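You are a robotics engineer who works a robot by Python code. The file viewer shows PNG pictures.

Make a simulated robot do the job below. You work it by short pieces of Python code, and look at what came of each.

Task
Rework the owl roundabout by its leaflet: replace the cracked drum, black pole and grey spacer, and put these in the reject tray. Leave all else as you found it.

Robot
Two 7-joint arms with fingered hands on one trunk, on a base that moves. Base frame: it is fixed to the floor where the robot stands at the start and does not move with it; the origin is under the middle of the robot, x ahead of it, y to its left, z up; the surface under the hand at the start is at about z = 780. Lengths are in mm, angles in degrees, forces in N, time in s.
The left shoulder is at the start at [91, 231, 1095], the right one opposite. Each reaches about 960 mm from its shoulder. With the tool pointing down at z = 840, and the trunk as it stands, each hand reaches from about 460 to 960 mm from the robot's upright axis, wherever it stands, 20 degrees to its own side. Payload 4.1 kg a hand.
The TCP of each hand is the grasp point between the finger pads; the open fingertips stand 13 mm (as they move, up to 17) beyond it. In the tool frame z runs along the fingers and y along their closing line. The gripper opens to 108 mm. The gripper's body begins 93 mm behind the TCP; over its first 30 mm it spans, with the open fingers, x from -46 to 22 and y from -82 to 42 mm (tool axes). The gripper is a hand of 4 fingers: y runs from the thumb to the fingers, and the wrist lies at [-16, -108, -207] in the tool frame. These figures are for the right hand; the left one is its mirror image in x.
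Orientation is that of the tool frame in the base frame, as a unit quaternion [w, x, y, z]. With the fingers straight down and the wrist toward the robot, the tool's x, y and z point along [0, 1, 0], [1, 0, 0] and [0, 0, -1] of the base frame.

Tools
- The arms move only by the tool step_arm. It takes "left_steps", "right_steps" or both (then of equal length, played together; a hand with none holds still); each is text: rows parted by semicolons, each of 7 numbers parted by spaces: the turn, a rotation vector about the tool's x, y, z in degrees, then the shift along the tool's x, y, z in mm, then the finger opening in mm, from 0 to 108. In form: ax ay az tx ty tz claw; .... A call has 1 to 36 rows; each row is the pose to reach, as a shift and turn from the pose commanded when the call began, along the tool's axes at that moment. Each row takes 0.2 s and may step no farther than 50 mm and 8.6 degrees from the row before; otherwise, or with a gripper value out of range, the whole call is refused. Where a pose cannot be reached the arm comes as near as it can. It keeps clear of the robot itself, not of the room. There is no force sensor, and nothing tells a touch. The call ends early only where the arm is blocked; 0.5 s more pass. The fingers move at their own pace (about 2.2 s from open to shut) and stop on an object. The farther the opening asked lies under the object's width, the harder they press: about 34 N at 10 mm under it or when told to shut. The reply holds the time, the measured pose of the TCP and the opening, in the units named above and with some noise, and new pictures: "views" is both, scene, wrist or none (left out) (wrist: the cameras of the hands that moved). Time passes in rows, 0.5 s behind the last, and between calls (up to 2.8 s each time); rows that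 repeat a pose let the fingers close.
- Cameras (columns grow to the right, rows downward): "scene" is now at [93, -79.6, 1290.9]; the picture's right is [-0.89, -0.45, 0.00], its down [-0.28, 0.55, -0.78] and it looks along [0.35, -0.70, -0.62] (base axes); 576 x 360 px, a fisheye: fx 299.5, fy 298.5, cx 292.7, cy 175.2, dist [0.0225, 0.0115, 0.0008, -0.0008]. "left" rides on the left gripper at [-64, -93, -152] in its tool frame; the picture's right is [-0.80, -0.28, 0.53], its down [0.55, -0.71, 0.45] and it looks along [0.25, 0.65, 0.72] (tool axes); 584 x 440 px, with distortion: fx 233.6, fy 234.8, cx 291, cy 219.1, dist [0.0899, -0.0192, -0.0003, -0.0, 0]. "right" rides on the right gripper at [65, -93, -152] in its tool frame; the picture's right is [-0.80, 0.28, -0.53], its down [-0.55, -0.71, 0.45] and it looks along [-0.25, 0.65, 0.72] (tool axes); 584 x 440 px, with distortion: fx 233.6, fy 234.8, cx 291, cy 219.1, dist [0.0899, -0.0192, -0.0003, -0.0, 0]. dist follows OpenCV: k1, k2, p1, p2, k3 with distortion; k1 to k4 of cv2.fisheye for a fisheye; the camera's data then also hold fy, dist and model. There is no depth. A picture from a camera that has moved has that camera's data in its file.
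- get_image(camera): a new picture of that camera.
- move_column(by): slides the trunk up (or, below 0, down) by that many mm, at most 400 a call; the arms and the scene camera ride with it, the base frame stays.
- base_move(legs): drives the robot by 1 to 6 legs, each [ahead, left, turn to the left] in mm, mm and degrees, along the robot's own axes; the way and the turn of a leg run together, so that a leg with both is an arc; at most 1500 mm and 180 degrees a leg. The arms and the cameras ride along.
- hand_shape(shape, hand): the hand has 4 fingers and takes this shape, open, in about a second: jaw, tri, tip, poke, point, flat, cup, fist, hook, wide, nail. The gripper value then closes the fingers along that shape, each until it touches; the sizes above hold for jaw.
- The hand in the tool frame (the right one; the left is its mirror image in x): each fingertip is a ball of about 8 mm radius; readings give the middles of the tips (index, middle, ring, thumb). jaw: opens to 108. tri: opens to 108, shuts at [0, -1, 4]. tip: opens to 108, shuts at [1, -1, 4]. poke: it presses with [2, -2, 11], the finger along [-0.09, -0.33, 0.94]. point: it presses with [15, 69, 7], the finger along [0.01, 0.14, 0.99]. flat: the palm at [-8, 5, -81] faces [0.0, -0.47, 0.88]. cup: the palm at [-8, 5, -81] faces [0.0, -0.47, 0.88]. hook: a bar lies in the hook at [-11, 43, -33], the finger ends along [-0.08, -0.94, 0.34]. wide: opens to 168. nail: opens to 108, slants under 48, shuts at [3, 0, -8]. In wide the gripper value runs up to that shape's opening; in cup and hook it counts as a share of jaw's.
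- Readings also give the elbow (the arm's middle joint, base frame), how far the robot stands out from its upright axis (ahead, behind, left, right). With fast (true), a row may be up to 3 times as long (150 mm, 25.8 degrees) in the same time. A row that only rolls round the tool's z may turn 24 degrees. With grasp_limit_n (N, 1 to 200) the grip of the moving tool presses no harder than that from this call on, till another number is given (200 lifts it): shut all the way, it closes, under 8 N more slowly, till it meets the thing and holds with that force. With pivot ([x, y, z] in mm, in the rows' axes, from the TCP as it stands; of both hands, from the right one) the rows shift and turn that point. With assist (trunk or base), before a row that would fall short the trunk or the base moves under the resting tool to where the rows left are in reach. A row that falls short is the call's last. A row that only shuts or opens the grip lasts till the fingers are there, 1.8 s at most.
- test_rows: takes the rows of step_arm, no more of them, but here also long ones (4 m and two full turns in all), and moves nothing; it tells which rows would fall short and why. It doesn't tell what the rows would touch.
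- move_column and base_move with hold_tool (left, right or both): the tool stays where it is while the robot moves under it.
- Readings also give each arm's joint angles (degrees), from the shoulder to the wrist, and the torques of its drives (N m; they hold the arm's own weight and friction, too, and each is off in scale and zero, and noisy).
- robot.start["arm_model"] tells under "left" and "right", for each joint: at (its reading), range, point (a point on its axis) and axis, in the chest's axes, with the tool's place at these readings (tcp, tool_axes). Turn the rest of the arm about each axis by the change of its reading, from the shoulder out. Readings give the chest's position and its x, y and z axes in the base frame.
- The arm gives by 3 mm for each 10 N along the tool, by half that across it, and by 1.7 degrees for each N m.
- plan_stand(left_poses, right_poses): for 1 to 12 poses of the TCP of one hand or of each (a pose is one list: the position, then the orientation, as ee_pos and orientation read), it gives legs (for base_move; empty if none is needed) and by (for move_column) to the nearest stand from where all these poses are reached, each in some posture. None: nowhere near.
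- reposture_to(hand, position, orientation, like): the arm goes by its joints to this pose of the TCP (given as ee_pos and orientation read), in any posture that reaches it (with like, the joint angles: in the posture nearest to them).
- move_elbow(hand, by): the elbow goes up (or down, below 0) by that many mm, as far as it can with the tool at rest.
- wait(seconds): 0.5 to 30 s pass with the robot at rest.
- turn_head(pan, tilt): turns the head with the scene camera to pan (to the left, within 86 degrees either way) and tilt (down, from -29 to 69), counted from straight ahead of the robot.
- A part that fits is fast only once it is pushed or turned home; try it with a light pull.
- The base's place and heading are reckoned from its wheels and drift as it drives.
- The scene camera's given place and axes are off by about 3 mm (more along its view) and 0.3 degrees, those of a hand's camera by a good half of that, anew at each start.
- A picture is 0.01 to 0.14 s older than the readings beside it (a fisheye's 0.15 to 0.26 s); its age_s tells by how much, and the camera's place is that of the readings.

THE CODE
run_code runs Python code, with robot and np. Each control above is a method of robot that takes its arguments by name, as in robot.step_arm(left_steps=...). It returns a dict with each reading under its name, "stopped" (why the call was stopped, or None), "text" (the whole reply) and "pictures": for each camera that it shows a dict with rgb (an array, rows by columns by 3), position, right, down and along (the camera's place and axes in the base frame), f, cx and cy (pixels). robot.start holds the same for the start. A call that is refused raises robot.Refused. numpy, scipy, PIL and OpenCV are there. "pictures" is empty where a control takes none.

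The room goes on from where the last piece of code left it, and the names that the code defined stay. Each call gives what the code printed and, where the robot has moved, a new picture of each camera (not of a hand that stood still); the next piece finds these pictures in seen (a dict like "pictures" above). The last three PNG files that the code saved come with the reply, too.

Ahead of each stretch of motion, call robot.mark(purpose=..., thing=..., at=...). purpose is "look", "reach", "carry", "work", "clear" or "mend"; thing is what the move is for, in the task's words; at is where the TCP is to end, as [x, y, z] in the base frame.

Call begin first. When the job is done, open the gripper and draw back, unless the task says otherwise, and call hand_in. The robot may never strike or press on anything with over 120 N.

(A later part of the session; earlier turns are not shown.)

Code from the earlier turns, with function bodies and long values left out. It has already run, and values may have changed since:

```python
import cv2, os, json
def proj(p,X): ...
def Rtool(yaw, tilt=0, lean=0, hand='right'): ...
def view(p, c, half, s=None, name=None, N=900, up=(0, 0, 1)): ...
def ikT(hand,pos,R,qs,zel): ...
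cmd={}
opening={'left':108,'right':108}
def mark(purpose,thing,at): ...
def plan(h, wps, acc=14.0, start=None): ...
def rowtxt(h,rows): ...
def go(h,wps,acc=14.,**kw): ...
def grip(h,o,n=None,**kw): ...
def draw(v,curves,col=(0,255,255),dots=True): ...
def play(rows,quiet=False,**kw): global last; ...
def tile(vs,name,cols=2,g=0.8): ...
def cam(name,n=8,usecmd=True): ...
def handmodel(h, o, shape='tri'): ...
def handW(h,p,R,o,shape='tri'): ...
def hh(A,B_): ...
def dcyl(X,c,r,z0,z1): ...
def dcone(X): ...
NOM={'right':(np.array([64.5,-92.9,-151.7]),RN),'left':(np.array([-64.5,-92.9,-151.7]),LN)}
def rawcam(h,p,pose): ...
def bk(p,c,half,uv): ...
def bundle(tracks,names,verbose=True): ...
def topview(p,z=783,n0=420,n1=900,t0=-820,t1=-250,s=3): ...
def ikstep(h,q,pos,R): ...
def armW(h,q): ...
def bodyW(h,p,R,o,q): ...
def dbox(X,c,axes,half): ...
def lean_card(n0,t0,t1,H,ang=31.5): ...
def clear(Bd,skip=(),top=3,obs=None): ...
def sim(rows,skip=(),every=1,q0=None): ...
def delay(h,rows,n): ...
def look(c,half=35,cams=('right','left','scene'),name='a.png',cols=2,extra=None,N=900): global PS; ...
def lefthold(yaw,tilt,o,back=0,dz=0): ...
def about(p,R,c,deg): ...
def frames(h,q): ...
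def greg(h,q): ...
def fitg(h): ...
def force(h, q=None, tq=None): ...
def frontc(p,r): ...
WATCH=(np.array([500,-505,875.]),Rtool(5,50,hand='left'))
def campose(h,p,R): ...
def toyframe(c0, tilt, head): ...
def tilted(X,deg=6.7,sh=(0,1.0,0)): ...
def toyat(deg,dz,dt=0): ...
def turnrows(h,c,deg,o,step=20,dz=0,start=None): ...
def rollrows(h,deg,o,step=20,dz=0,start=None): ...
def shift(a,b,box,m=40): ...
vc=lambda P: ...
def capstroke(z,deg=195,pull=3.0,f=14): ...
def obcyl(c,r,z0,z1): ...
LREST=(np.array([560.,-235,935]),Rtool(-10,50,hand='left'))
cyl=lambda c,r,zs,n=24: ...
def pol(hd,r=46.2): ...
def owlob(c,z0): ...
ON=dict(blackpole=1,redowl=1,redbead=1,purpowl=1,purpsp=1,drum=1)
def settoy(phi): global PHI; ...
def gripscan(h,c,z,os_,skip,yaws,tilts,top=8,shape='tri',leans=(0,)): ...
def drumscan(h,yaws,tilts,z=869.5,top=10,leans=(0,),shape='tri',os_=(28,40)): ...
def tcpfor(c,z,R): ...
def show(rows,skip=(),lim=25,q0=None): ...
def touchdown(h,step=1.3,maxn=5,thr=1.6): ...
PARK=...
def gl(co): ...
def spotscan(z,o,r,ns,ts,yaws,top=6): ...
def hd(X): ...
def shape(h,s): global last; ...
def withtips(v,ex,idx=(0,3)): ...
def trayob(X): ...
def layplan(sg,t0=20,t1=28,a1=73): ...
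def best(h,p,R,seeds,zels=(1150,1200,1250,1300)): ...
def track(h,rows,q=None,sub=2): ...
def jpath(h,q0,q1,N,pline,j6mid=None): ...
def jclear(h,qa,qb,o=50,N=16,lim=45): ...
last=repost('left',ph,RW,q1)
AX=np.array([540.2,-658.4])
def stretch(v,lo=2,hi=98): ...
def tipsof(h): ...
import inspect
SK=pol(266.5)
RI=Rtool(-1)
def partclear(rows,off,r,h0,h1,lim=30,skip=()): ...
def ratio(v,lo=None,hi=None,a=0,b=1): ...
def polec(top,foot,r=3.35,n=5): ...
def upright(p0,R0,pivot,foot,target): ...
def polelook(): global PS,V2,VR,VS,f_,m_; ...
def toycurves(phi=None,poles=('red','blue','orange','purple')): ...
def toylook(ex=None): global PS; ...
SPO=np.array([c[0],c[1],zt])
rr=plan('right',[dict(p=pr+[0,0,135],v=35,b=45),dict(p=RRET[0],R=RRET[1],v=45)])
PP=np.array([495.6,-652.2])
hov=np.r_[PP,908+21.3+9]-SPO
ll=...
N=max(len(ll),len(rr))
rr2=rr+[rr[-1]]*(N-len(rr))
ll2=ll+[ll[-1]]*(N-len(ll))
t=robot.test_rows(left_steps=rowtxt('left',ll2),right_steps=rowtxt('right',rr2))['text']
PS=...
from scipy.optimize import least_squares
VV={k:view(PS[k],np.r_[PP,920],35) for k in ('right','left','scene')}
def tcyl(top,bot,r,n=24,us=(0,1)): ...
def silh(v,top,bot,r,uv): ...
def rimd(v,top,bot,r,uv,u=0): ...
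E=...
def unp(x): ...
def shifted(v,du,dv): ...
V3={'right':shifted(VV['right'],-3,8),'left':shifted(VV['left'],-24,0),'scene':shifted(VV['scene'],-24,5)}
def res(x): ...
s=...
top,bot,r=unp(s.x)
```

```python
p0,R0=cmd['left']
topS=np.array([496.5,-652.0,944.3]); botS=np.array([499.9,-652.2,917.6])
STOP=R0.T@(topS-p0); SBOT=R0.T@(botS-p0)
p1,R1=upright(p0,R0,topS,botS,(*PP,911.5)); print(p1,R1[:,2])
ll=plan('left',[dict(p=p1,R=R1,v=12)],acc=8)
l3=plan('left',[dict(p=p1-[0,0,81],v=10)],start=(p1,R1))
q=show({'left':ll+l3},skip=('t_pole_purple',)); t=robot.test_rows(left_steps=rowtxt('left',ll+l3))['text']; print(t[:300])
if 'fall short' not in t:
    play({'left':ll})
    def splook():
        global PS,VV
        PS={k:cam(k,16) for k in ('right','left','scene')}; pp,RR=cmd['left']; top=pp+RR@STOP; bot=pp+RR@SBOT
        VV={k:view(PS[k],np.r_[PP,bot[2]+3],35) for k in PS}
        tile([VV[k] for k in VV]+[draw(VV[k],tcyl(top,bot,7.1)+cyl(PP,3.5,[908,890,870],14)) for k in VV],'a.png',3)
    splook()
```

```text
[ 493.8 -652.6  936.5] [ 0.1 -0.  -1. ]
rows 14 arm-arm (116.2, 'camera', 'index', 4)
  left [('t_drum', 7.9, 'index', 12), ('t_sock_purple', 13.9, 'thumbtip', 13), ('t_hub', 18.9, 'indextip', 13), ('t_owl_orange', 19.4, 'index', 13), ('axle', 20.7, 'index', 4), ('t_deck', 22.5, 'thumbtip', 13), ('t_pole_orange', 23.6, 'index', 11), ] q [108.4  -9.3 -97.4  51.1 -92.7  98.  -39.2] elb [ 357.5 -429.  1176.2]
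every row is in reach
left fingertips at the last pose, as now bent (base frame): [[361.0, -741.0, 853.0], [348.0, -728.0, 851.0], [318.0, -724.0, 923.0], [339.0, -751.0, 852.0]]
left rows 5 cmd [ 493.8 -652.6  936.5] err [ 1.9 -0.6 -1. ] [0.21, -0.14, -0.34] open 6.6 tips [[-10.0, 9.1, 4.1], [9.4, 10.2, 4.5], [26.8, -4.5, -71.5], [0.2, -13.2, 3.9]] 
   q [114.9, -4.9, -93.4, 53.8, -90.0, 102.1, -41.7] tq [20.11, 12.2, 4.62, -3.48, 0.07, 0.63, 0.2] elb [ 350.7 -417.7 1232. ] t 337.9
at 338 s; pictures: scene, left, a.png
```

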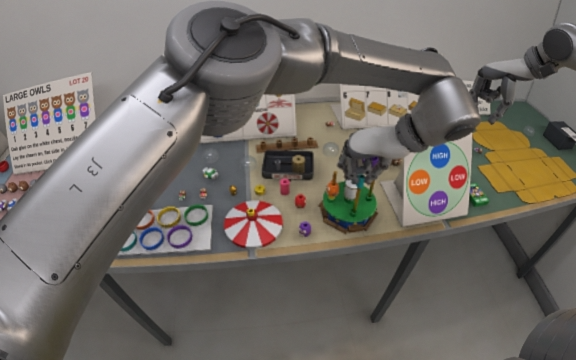

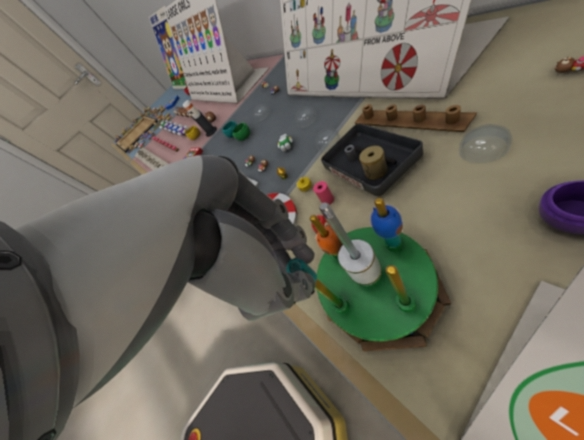

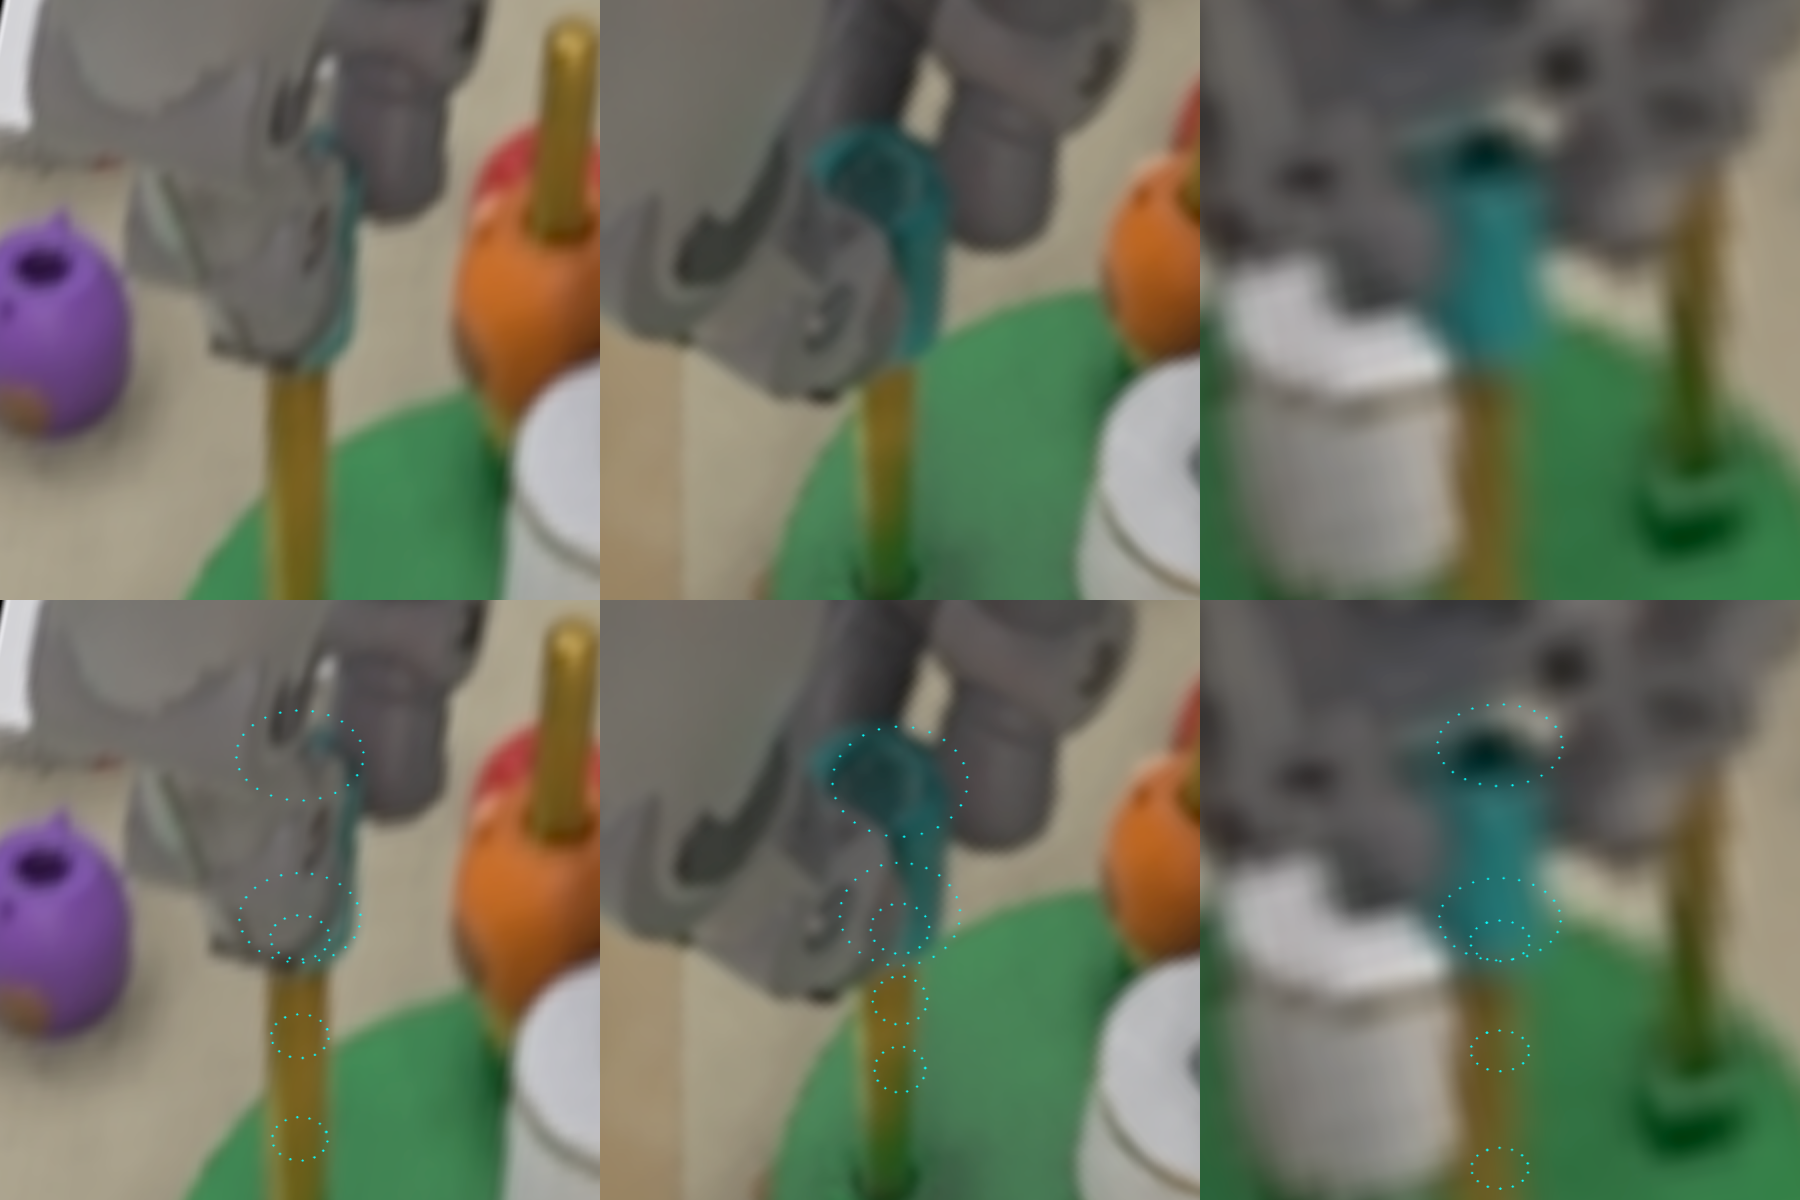

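```python
p0,R0=cmd['left']; d=np.array([0.7,-0.35,0])
print(force('left'))
play({'left':[(p0+d+[0,0,-z],R0,0) for z in (1,2.8,5,7.5,10.5,13.5,15.5)]}); print(force('left'))
splook()
```

```text
([-0.2, -0.6, 0.9], [0.5, 0.6, 1.3])
left rows 7 cmd [ 494.5 -653.   921. ] err [ 0.2  0.1 -0.9] [0.18, -0.25, -0.08] open 5.0 tips [[-10.0, 9.1, 4.1], [9.4, 10.2, 4.5], [26.8, -4.5, -71.5], [0.2, -13.2, 3.9]] 
   q [113.7, -5.4, -94.2, 53.9, -90.5, 101.2, -40.9] tq [20.1, 11.45, 5.12, -4.08, 0.07, 0.79, 0.12] elb [ 352.4 -417.3 1222.6] t 339.8
([0.2, -1.1, 0.5], [0.5, 0.6, 1.3])
at 340 s; pictures: scene, left, a.png
```

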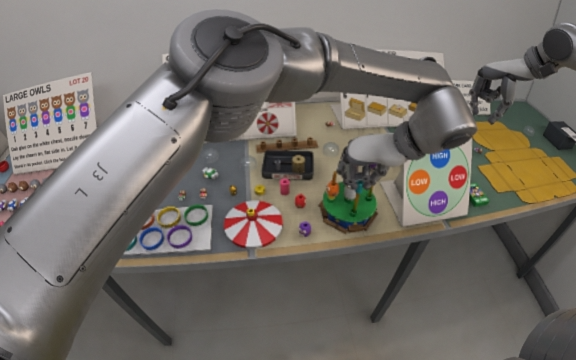

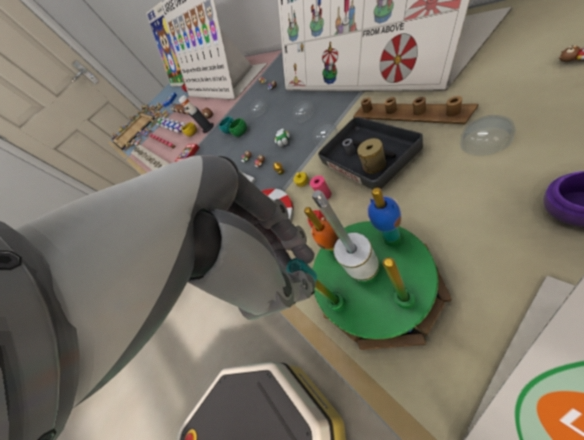

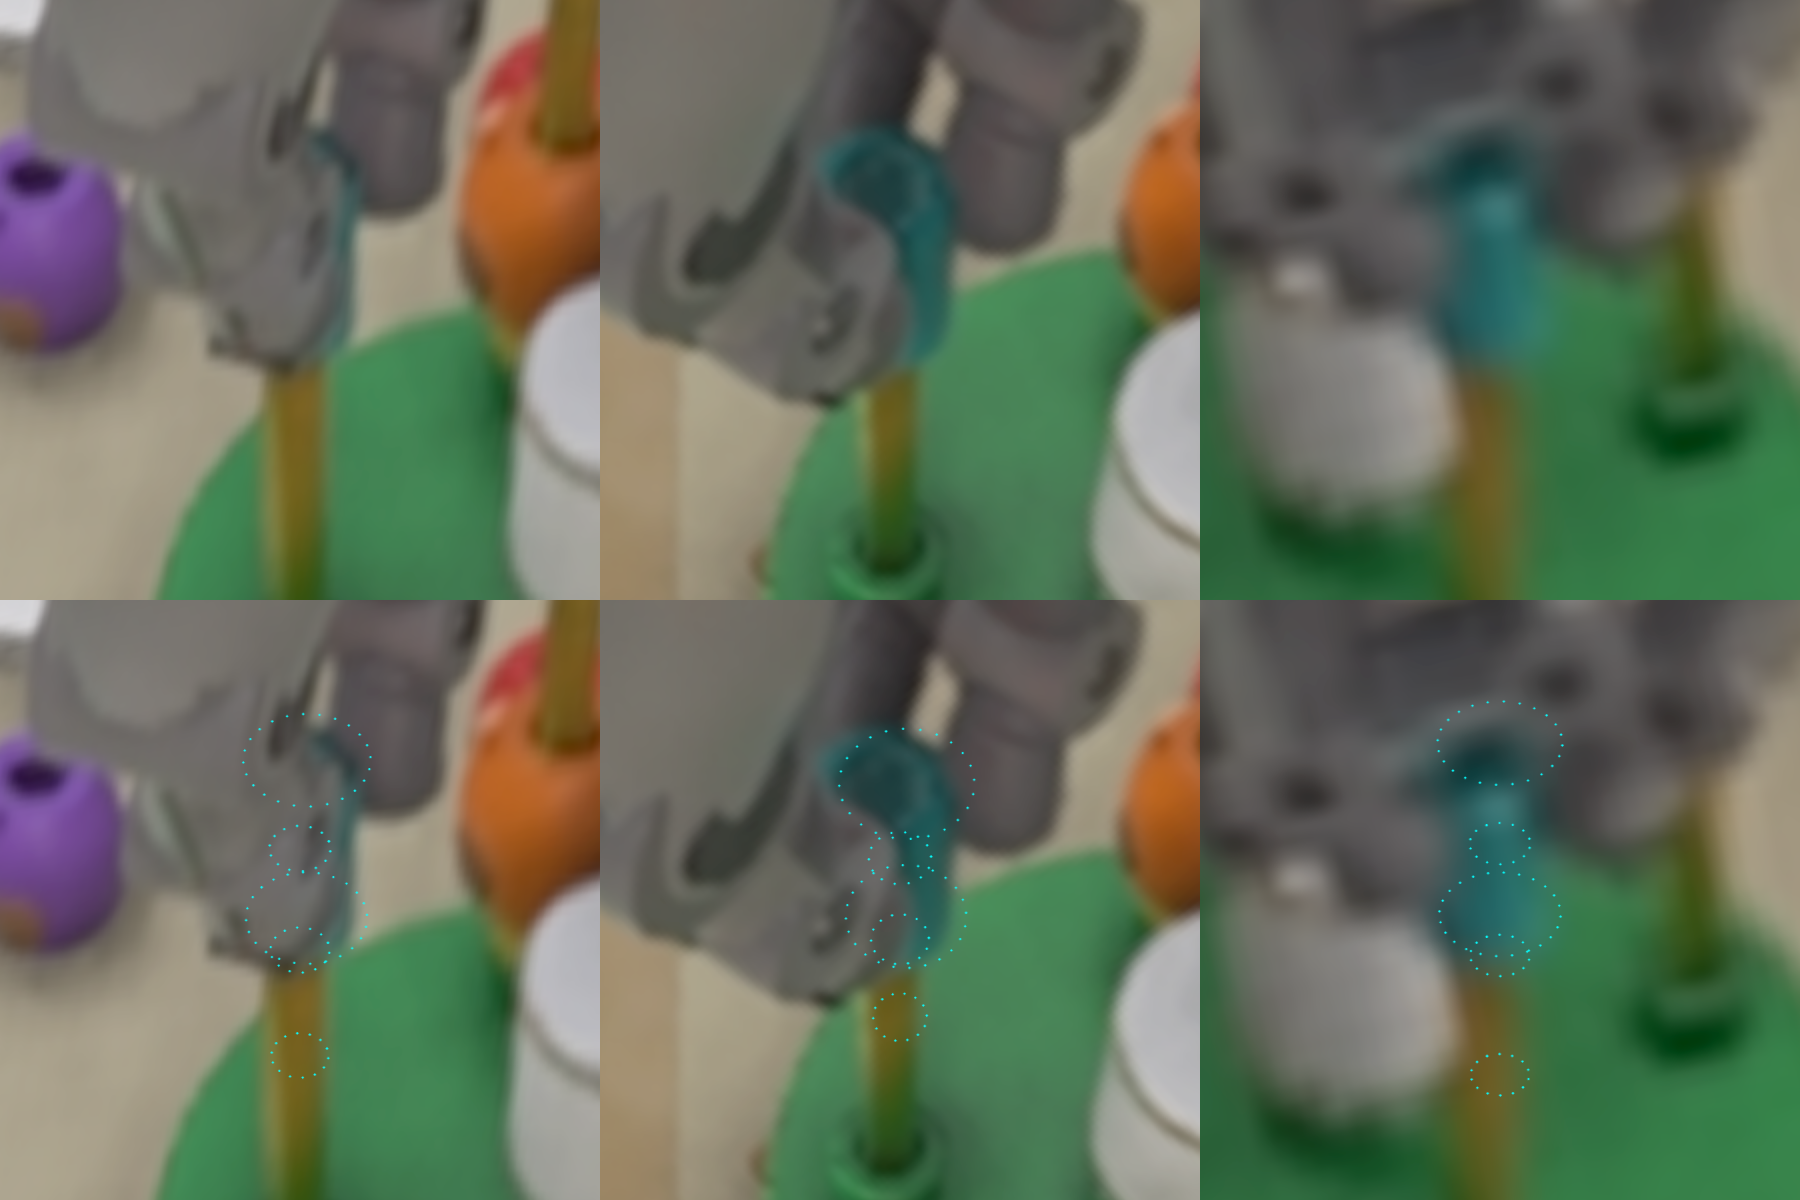

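```python
p0,R0=cmd['left']; zb=(p0+R0@SBOT)[2]; print(zb)
tgt=p0+[0.3,0,830.5-zb]
mark('carry','teal spacer down the purple owl\'s pole',tgt)
go('left',[dict(p=tgt+[0,0,5],v=14,b=3),dict(p=tgt,v=3)],acc=8); print(force('left'))
splook()
```

```text
896.0
left rows 7 cmd [ 494.8 -653.   855.5] err [-1.   0.5 -0.5] [-0.16, -0.19, -0.21] open 6.3 tips [[-10.4, 8.1, 4.2], [9.4, 10.2, 4.5], [26.8, -4.5, -71.5], [0.2, -13.2, 3.9]] 
   q [108.3, -8.9, -97.6, 51.9, -92.9, 97.3, -38.8] tq [19.66, 10.05, 4.7, -3.16, 0.21, 0.58, 0.06] elb [ 355.8 -423.7 1178.7] t 341.7
([0.2, -0.8, 2.6], [0.5, 0.6, 1.3])
at 342 s; pictures: scene, left, a.png
```

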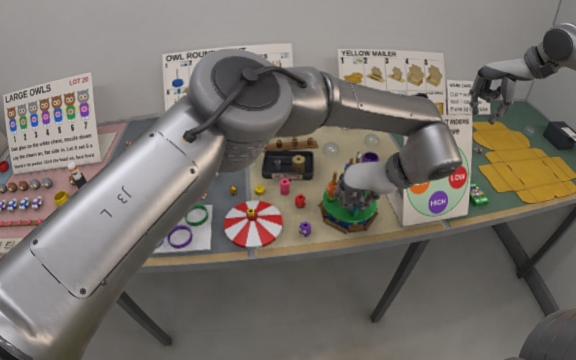

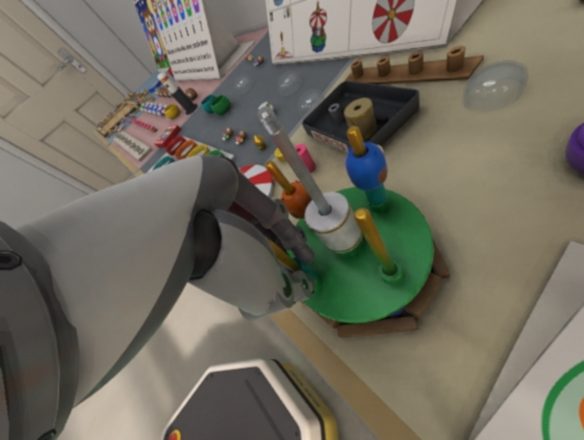

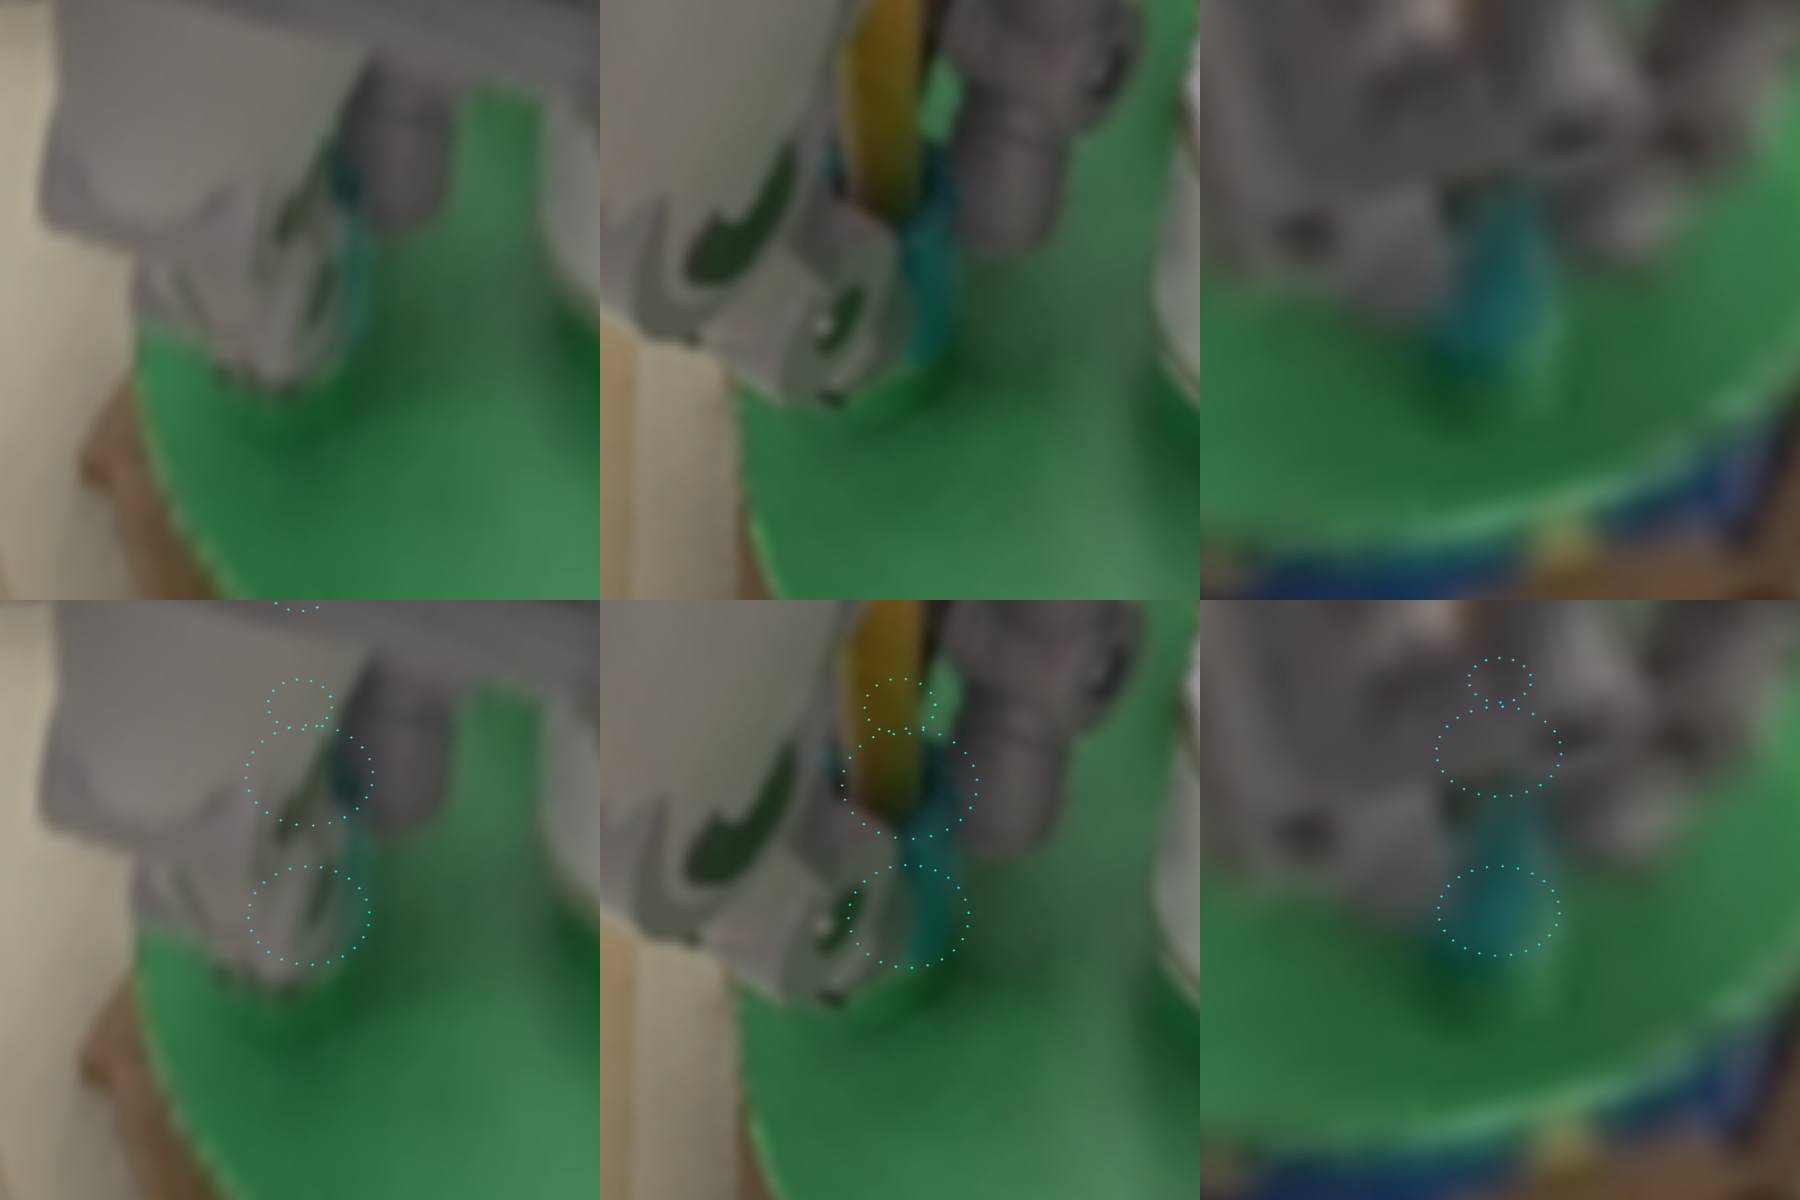

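```python
print('WATCH',WATCH[0],WATCH[0]+WATCH[1]@NOM['left'][0],'LREST',LREST[0]+LREST[1]@NOM['left'][0])
for k,v in PARK.items(): print(k,np.round(v[0],1),np.round(v[1][:,1],2),np.round(v[1][:,2],2))
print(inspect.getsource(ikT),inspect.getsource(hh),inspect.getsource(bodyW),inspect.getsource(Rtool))
# right-arm poses that it will take
qr=np.array(last['right_joint angles']); RB=[]
for p,R in [((529.5,-423.5,900),Rtool(-1)),((529.5,-423.5,835),Rtool(-1)),((530,-426,821),Rtool(80)),((530,-426,1000),Rtool(80)),((642,-380,794),Rtool(20)),((642,-380,900),Rtool(20)),((635,-452,793),Rtool(80)),((625,-512,815),Rtool(100)),((490,-541,797),Rtool(65,-8)),((540,-658,962),Rtool(165)),((540,-658,962),Rtool(60))]:
    rows=plan('right',[dict(p=p,R=R)]); Q,e,m,st=track('right',rows,qr); RB.append(bodyW('right',np.array(p,float),R,40,Q[-1])); print(p,np.round(Q[-1]),round(e,1),round(m))
```

```text
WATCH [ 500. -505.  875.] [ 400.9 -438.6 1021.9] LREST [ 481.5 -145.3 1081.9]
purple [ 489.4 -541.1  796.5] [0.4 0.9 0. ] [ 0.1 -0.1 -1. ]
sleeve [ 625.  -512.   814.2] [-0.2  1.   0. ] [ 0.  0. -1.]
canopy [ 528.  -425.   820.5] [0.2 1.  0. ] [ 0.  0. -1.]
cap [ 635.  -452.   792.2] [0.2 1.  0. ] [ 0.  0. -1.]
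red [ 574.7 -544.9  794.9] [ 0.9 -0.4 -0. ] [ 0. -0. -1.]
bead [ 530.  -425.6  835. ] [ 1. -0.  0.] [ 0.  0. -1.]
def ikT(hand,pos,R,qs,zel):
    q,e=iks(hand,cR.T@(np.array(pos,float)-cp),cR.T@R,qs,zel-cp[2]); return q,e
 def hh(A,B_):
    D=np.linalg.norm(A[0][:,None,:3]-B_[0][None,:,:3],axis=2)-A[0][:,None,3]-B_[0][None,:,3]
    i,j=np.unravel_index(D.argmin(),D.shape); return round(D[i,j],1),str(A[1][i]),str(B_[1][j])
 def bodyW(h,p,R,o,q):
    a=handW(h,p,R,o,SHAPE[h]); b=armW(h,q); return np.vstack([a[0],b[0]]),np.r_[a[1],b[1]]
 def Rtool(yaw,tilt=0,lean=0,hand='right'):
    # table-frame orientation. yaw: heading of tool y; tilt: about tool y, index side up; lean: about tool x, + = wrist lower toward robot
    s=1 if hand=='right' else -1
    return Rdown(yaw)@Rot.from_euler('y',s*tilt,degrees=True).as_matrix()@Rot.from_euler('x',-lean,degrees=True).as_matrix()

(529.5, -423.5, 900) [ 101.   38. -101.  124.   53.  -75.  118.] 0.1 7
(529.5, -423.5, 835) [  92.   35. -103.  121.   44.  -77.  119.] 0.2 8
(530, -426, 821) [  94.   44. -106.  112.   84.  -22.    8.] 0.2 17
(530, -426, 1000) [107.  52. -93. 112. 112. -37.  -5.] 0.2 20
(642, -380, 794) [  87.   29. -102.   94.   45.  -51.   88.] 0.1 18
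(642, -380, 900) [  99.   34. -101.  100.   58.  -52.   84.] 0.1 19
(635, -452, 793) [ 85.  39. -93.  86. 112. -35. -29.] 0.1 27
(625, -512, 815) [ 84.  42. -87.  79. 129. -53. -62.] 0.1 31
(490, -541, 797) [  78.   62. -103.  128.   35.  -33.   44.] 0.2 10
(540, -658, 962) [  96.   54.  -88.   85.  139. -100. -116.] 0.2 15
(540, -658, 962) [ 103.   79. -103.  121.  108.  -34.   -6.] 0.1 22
at 342 s; pictures: none, as the robot has not moved
```

```python
rng=np.random.default_rng(1); pl,Rl=cmd['left']; ql=np.array(last['left_joint angles'])
up=plan('left',[dict(p=pl+[0,0,85],o=24),dict(p=(520,-480,965))]); Qup=track('left',up)[0][-1]
base=dict(PS['left']); RBall=(np.vstack([b[0] for b in RB]),np.concatenate([b[1] for b in RB]))
def leftcam(p,R):
    c=dict(base); c['position']=p+R@NOM['left'][0]; c['right'],c['down'],c['along']=(R@NOM['left'][1]).T; return c
found=[]
import time; t0=time.time()
while time.time()-t0<40:
    p=np.array([rng.uniform(450,780),rng.uniform(-330,-80),rng.uniform(860,1020)]); yaw=rng.uniform(-90,10); tilt=rng.uniform(-20,50); lean=rng.uniform(-10,50)
    R=Rtool(yaw,tilt,lean,hand='left'); c=leftcam(p,R); X=np.array([[*AX,830],[*AX,1000],[*SK,908]])
    if (((X-c['position'])@c['along'])<100).any(): continue
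    uv=proj(c,X)
    if not(((uv[:,0]>340)|(uv[:,1]<140)).all() and (uv[:,0]<570).all() and (uv[:,0]>20).all() and (uv[:,1]>15).all() and (uv[:,1]<425).all()): continue
    d=c['position']-np.r_[AX,920]; dist=np.linalg.norm(d); az=np.degrees(np.arctan2(d[1],d[0])); el=np.degrees(np.arcsin(d[2]/dist))
    if dist>560 or az>102: continue
    H=handW('left',p,R,24,'tri')
    if hh(H,RBall)[0]<40 or clear(H)[0][0]<30: continue
    rows=plan('left',[dict(p=p,R=R)],start=up[-1][:2]); Q,e,m,st=track('left',rows,Qup,sub=1)
    if e>1 or m<5: continue
    Bd=bodyW('left',p,R,24,Q[-1]); cc=hh(Bd,RBall)[0]
    if cc<40 or clear(Bd)[0][0]<30: continue
    found.append((round(dist),round(az),round(el),np.round(p).tolist(),round(yaw),round(tilt),round(lean),round(m),round(st),cc,np.round(Q[-1]).tolist(),np.round(uv[0]).tolist()))
found.sort(); print(len(found))
for f in found[:25]: print(f)
```

```text
12
(461, 99, 14, [580.0, -300.0, 905.0], -36, 30, 19, 16, 13, np.float64(45.2), [103.0, 66.0, -120.0, 101.0, -141.0, -12.0, -82.0], [485.0, 195.0])
(476, 99, 32, [550.0, -285.0, 1000.0], -22, 20, -6, 15, 16, np.float64(44.3), [89.0, 73.0, -83.0, 99.0, -70.0, 48.0, -157.0], [477.0, 157.0])
(505, 75, 11, [739.0, -328.0, 924.0], -72, 30, 37, 16, 15, np.float64(45.9), [88.0, 32.0, -118.0, 23.0, -148.0, -76.0, -71.0], [484.0, 235.0])
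(516, 97, 16, [609.0, -250.0, 955.0], -55, 3, 22, 7, 14, np.float64(78.9), [121.0, 62.0, -140.0, 95.0, -139.0, -25.0, -106.0], [459.0, 123.0])
(521, 80, 15, [718.0, -306.0, 968.0], -70, 21, 35, 16, 16, np.float64(42.1), [99.0, 44.0, -124.0, 47.0, -144.0, -64.0, -82.0], [480.0, 226.0])
(526, 78, 10, [740.0, -299.0, 938.0], -63, 43, 44, 9, 13, np.float64(63.0), [83.0, 45.0, -100.0, 42.0, -155.0, -59.0, -62.0], [525.0, 317.0])
(542, 84, 18, [716.0, -268.0, 1011.0], -60, 17, 40, 7, 12, np.float64(75.8), [97.0, 60.0, -106.0, 67.0, -157.0, -43.0, -81.0], [560.0, 244.0])
(543, 79, 10, [732.0, -265.0, 912.0], -62, 29, 33, 16, 17, np.float64(78.4), [91.0, 42.0, -124.0, 38.0, -144.0, -66.0, -75.0], [513.0, 211.0])
(548, 95, 16, [606.0, -243.0, 966.0], -64, 6, 25, 9, 14, np.float64(86.9), [117.0, 62.0, -138.0, 88.0, -145.0, -39.0, -103.0], [421.0, 157.0])
(556, 98, 17, [581.0, -223.0, 960.0], -39, 33, 24, 9, 17, np.float64(100.1), [115.0, 71.0, -138.0, 96.0, -134.0, -30.0, -85.0], [486.0, 226.0])
(557, 100, 12, [553.0, -223.0, 917.0], -53, 21, 24, 13, 13, np.float64(84.9), [107.0, 73.0, -128.0, 99.0, -151.0, -30.0, -90.0], [425.0, 163.0])
(559, 96, 13, [551.0, -268.0, 957.0], -72, 32, 37, 8, 12, np.float64(40.1), [96.0, 70.0, -113.0, 89.0, -156.0, -50.0, -81.0], [365.0, 236.0])
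at 342 s; pictures: none, as the robot has not moved
```

```python
def evalobs(p,yaw,tilt,lean):
    R=Rtool(yaw,tilt,lean,hand='left'); c=leftcam(p,R); X=np.array([[*AX,830],[*AX,1000],[*SK,908]]); uv=proj(c,X)
    d=c['position']-np.r_[AX,920]; dist=np.linalg.norm(d); az=np.degrees(np.arctan2(d[1],d[0])); el=np.degrees(np.arcsin(d[2]/dist))
    rows=plan('left',[dict(p=p,R=R)],start=up[-1][:2]); Q,e,m,st=track('left',rows,Qup,sub=1)
    Bd=bodyW('left',p,R,24,Q[-1])
    return dict(dist=round(dist),az=round(az),el=round(el),e=round(e,1),m=round(m),cc=hh(Bd,RBall),cl=clear(Bd)[0],q=np.round(Q[-1]).tolist(),uv=np.round(uv).tolist(),rows=len(rows),cam=np.round(c['position']))
for a in [((580,-275,915),-40,28,21),((575,-270,920),-42,25,20),((585,-265,925),-42,25,18),((775,-330,925),-75,30,37),((790,-320,930),-72,30,35),((770,-310,930),-72,30,37)]:
    print(a,evalobs(np.array(a[0],float),*a[1:]))
```

```text
((580, -275, 915), -40, 28, 21) {'dist': 490, 'az': 99, 'el': 14, 'e': np.float64(0.1), 'm': 16, 'cc': (np.float64(62.8), 'indextip', 'camera'), 'cl': (117.4, 'table', 'thumbtip'), 'q': [106.0, 68.0, -125.0, 100.0, -142.0, -17.0, -85.0], 'uv': [[479.0, 188.0], [515.0, 66.0], [504.0, 131.0]], 'rows': 17, 'cam': array([ 468., -189., 1041.])}
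((575, -270, 920), -42, 25, 20) {'dist': 496, 'az': 99, 'el': 15, 'e': np.float64(0.1), 'm': 14, 'cc': (np.float64(59.9), 'indextip', 'camera'), 'cl': (122.5, 'table', 'thumbtip'), 'q': [112.0, 66.0, -133.0, 99.0, -136.0, -21.0, -91.0], 'uv': [[468.0, 176.0], [495.0, 55.0], [489.0, 119.0]], 'rows': 17, 'cam': array([ 464., -186., 1048.])}
((585, -265, 925), -42, 25, 18) {'dist': 500, 'az': 97, 'el': 16, 'e': np.float64(0.2), 'm': 0, 'cc': (np.float64(68.7), 'indextip', 'camera'), 'cl': (128.1, 'table', 'thumbtip'), 'q': [119.0, 58.0, -147.0, 94.0, -125.0, -31.0, -95.0], 'uv': [[471.0, 173.0], [503.0, 52.0], [493.0, 116.0]], 'rows': 17, 'cam': array([ 478., -182., 1057.])}
((775, -330, 925), -75, 30, 37) {'dist': 520, 'az': 71, 'el': 10, 'e': np.float64(118.1), 'm': 0, 'cc': (np.float64(80.0), 'thumbtip', 'index'), 'cl': (123.7, 'table', 'thumbtip'), 'q': [83.0, 27.0, -86.0, 10.0, -164.0, -81.0, -63.0], 'uv': [[495.0, 235.0], [512.0, 127.0], [492.0, 184.0]], 'rows': 21, 'cam': array([ 710., -176., 1014.])}
((790, -320, 930), -72, 30, 35) {'dist': 530, 'az': 70, 'el': 11, 'e': np.float64(410.2), 'm': 0, 'cc': (np.float64(76.5), 'upper', 'camera'), 'cl': (119.2, 'leaflet', 'palm'), 'q': [80.0, 19.0, -38.0, 2.0, -51.0, 86.0, -172.0], 'uv': [[516.0, 233.0], [538.0, 122.0], [514.0, 180.0]], 'rows': 21, 'cam': array([ 720., -171., 1024.])}
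((770, -310, 930), -72, 30, 37) {'dist': 532, 'az': 73, 'el': 11, 'e': np.float64(57.8), 'm': 0, 'cc': (np.float64(80.6), 'indextip', 'index'), 'cl': (128.7, 'table', 'thumbtip'), 'q': [83.0, 25.0, -91.0, 2.0, -164.0, -85.0, -62.0], 'uv': [[503.0, 236.0], [520.0, 129.0], [502.0, 185.0]], 'rows': 21, 'cam': array([ 697., -160., 1019.])}
at 342 s; pictures: none, as the robot has not moved
```

```python
LOBS=(np.array([580.,-275,915]),Rtool(-40,28,21,hand='left'))
mark('clear','teal spacer',LOBS[0])
grip('left',24,quiet=True)
shape('right','tri')
ON['purpsp']=1; settoy(262.8)
pl,Rl=cmd['left']
ll=plan('left',[dict(p=pl+[0,0,92],v=25,b=18),dict(p=(510,-500,975),v=45,b=60),dict(p=LOBS[0],R=LOBS[1],v=45)])
BEAD=np.array([529.5,-423.8])
opening['right']=30
rr=delay('right',plan('right',[dict(p=(530,-700,1050),R=Rtool(12),v=42,b=80),dict(p=(530,-480,935),R=RI,v=42,b=40),dict(p=(*BEAD,872),v=25)]),11)
N=max(len(ll),len(rr)); rr2=rr+[rr[-1]]*(N-len(rr)); ll2=ll+[ll[-1]]*(N-len(ll))
q=show({'right':rr2,'left':ll2})
t=robot.test_rows(left_steps=rowtxt('left',ll2),right_steps=rowtxt('right',rr2))['text']; print(t[:600])
```

```text
right tri None [[9.1, 60.6, 3.7], [-10.1, 56.0, 3.7], [-27.0, -7.7, -60.6], [-7.1, -60.7, 2.6]] 344.2
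rows 28 arm-arm (105.3, 'indextip', 'index', 27)
  right [] q [  99.4   36.8 -104.4  123.1   49.7  -73.7  120.4] elb [ 412.2 -751.5 1217.1]
  left [('t_sp_purple', 3.3, 'thumbtip', 0), ('t_pole_purple', 7.5, 'thumbtip', 0), ('t_drum', 8.0, 'indextip', 0), ('t_owl_orange', 14.8, 'index', 0), ('t_pole_orange', 18.4, 'index', 0), ('axle', 20.8, 'indextip', 0), ('t_sock_purple', 22.1, 'thumbtip', 0), ('t_hub', 23.2, 'indextip', 0), ] q [ 106.1   68.  -124.8   99.7 -141.4  -17.6  -85. ] elb [ 302.    43.  1273.1]
every row is in reach
left fingertips at the last pose, as now bent (base frame): [[517.0, -410.0, 922.0], [530.0, -399.0, 914.0], [531.0, -337.0, 949.0], [496.0, -377.0, 905.0]]
right fingertips at the last pose, as now bent (base frame): [[490.0, -529.0, 868.0], [487.0, -547.0, 868.0], [416.0, -549.0, 932.0], [370.0, -518.0, 870.0]]
at 344 s; pictures: scene, right, left
```

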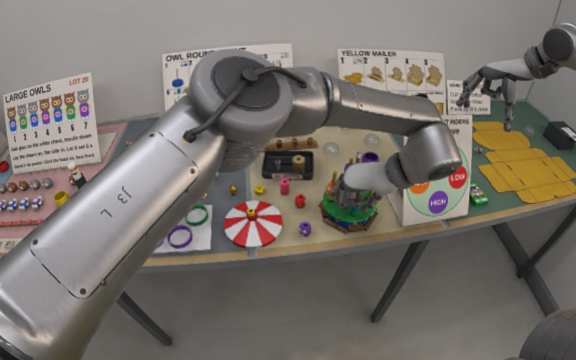

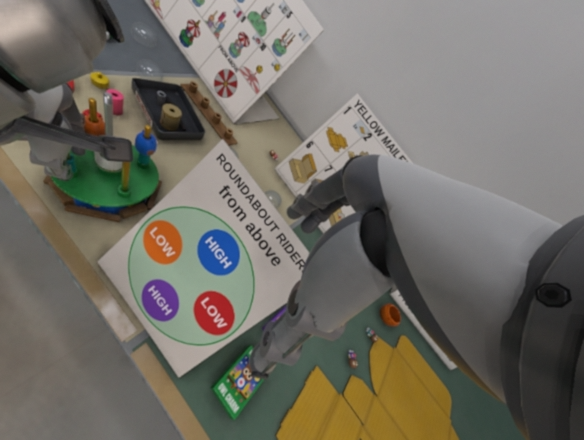

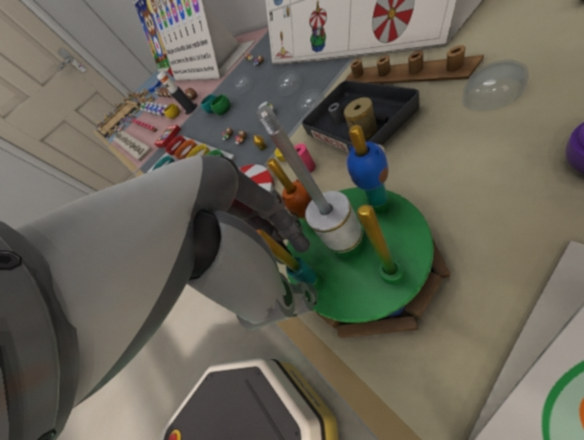

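```python
mark('reach','yellow bead',(*BEAD,835.5))
play({'right':rr2,'left':ll2})
PS={k:cam(k,16) for k in ('right','left','scene')}
ex=cyl(BEAD,7.5,[827,838],16)
tile([draw(view(PS['right'],np.r_[BEAD,835],30),ex),draw(view(PS['scene'],np.r_[BEAD,835],30),ex),draw(view(PS['left'],np.r_[AX,880],100),toycurves()),draw(view(PS['scene'],np.r_[AX,870],100),toycurves())],'a.png')
```

```text
right rows 28 cmd [ 529.5 -423.8  872. ] err [-0.4  0.5 -0.2] [-0.1, 0.23, -0.24] open 30.4 tips [[9.5, 22.1, 3.5], [-9.4, 22.9, 4.2], [-27.6, -6.5, -59.9], [-0.9, -24.5, 2.6]] 
   q [100.2, 36.7, -105.7, 123.2, 49.8, -73.0, 121.1] tq [20.37, 6.23, 8.23, -2.09, -1.42, -0.38, 0.03] elb [ 407.4 -746.6 1225.1] t 351.3
left rows 28 cmd [ 580. -275.  915.] err [ 0.6 -0.2  0.9] [-0.04, 0.18, -0.1] open 23.4 tips [[-9.9, 19.9, 4.5], [9.1, 18.8, 3.9], [26.9, -8.0, -60.7], [1.0, -21.3, 3.0]] 
   q [105.4, 68.1, -123.9, 99.8, -142.1, -17.3, -84.5] tq [20.22, 2.42, 7.09, -2.58, 0.46, -0.44, 0.13] elb [ 301.6   43.1 1275.3] t 351.3
at 351 s; pictures: scene, right, left, a.png
```

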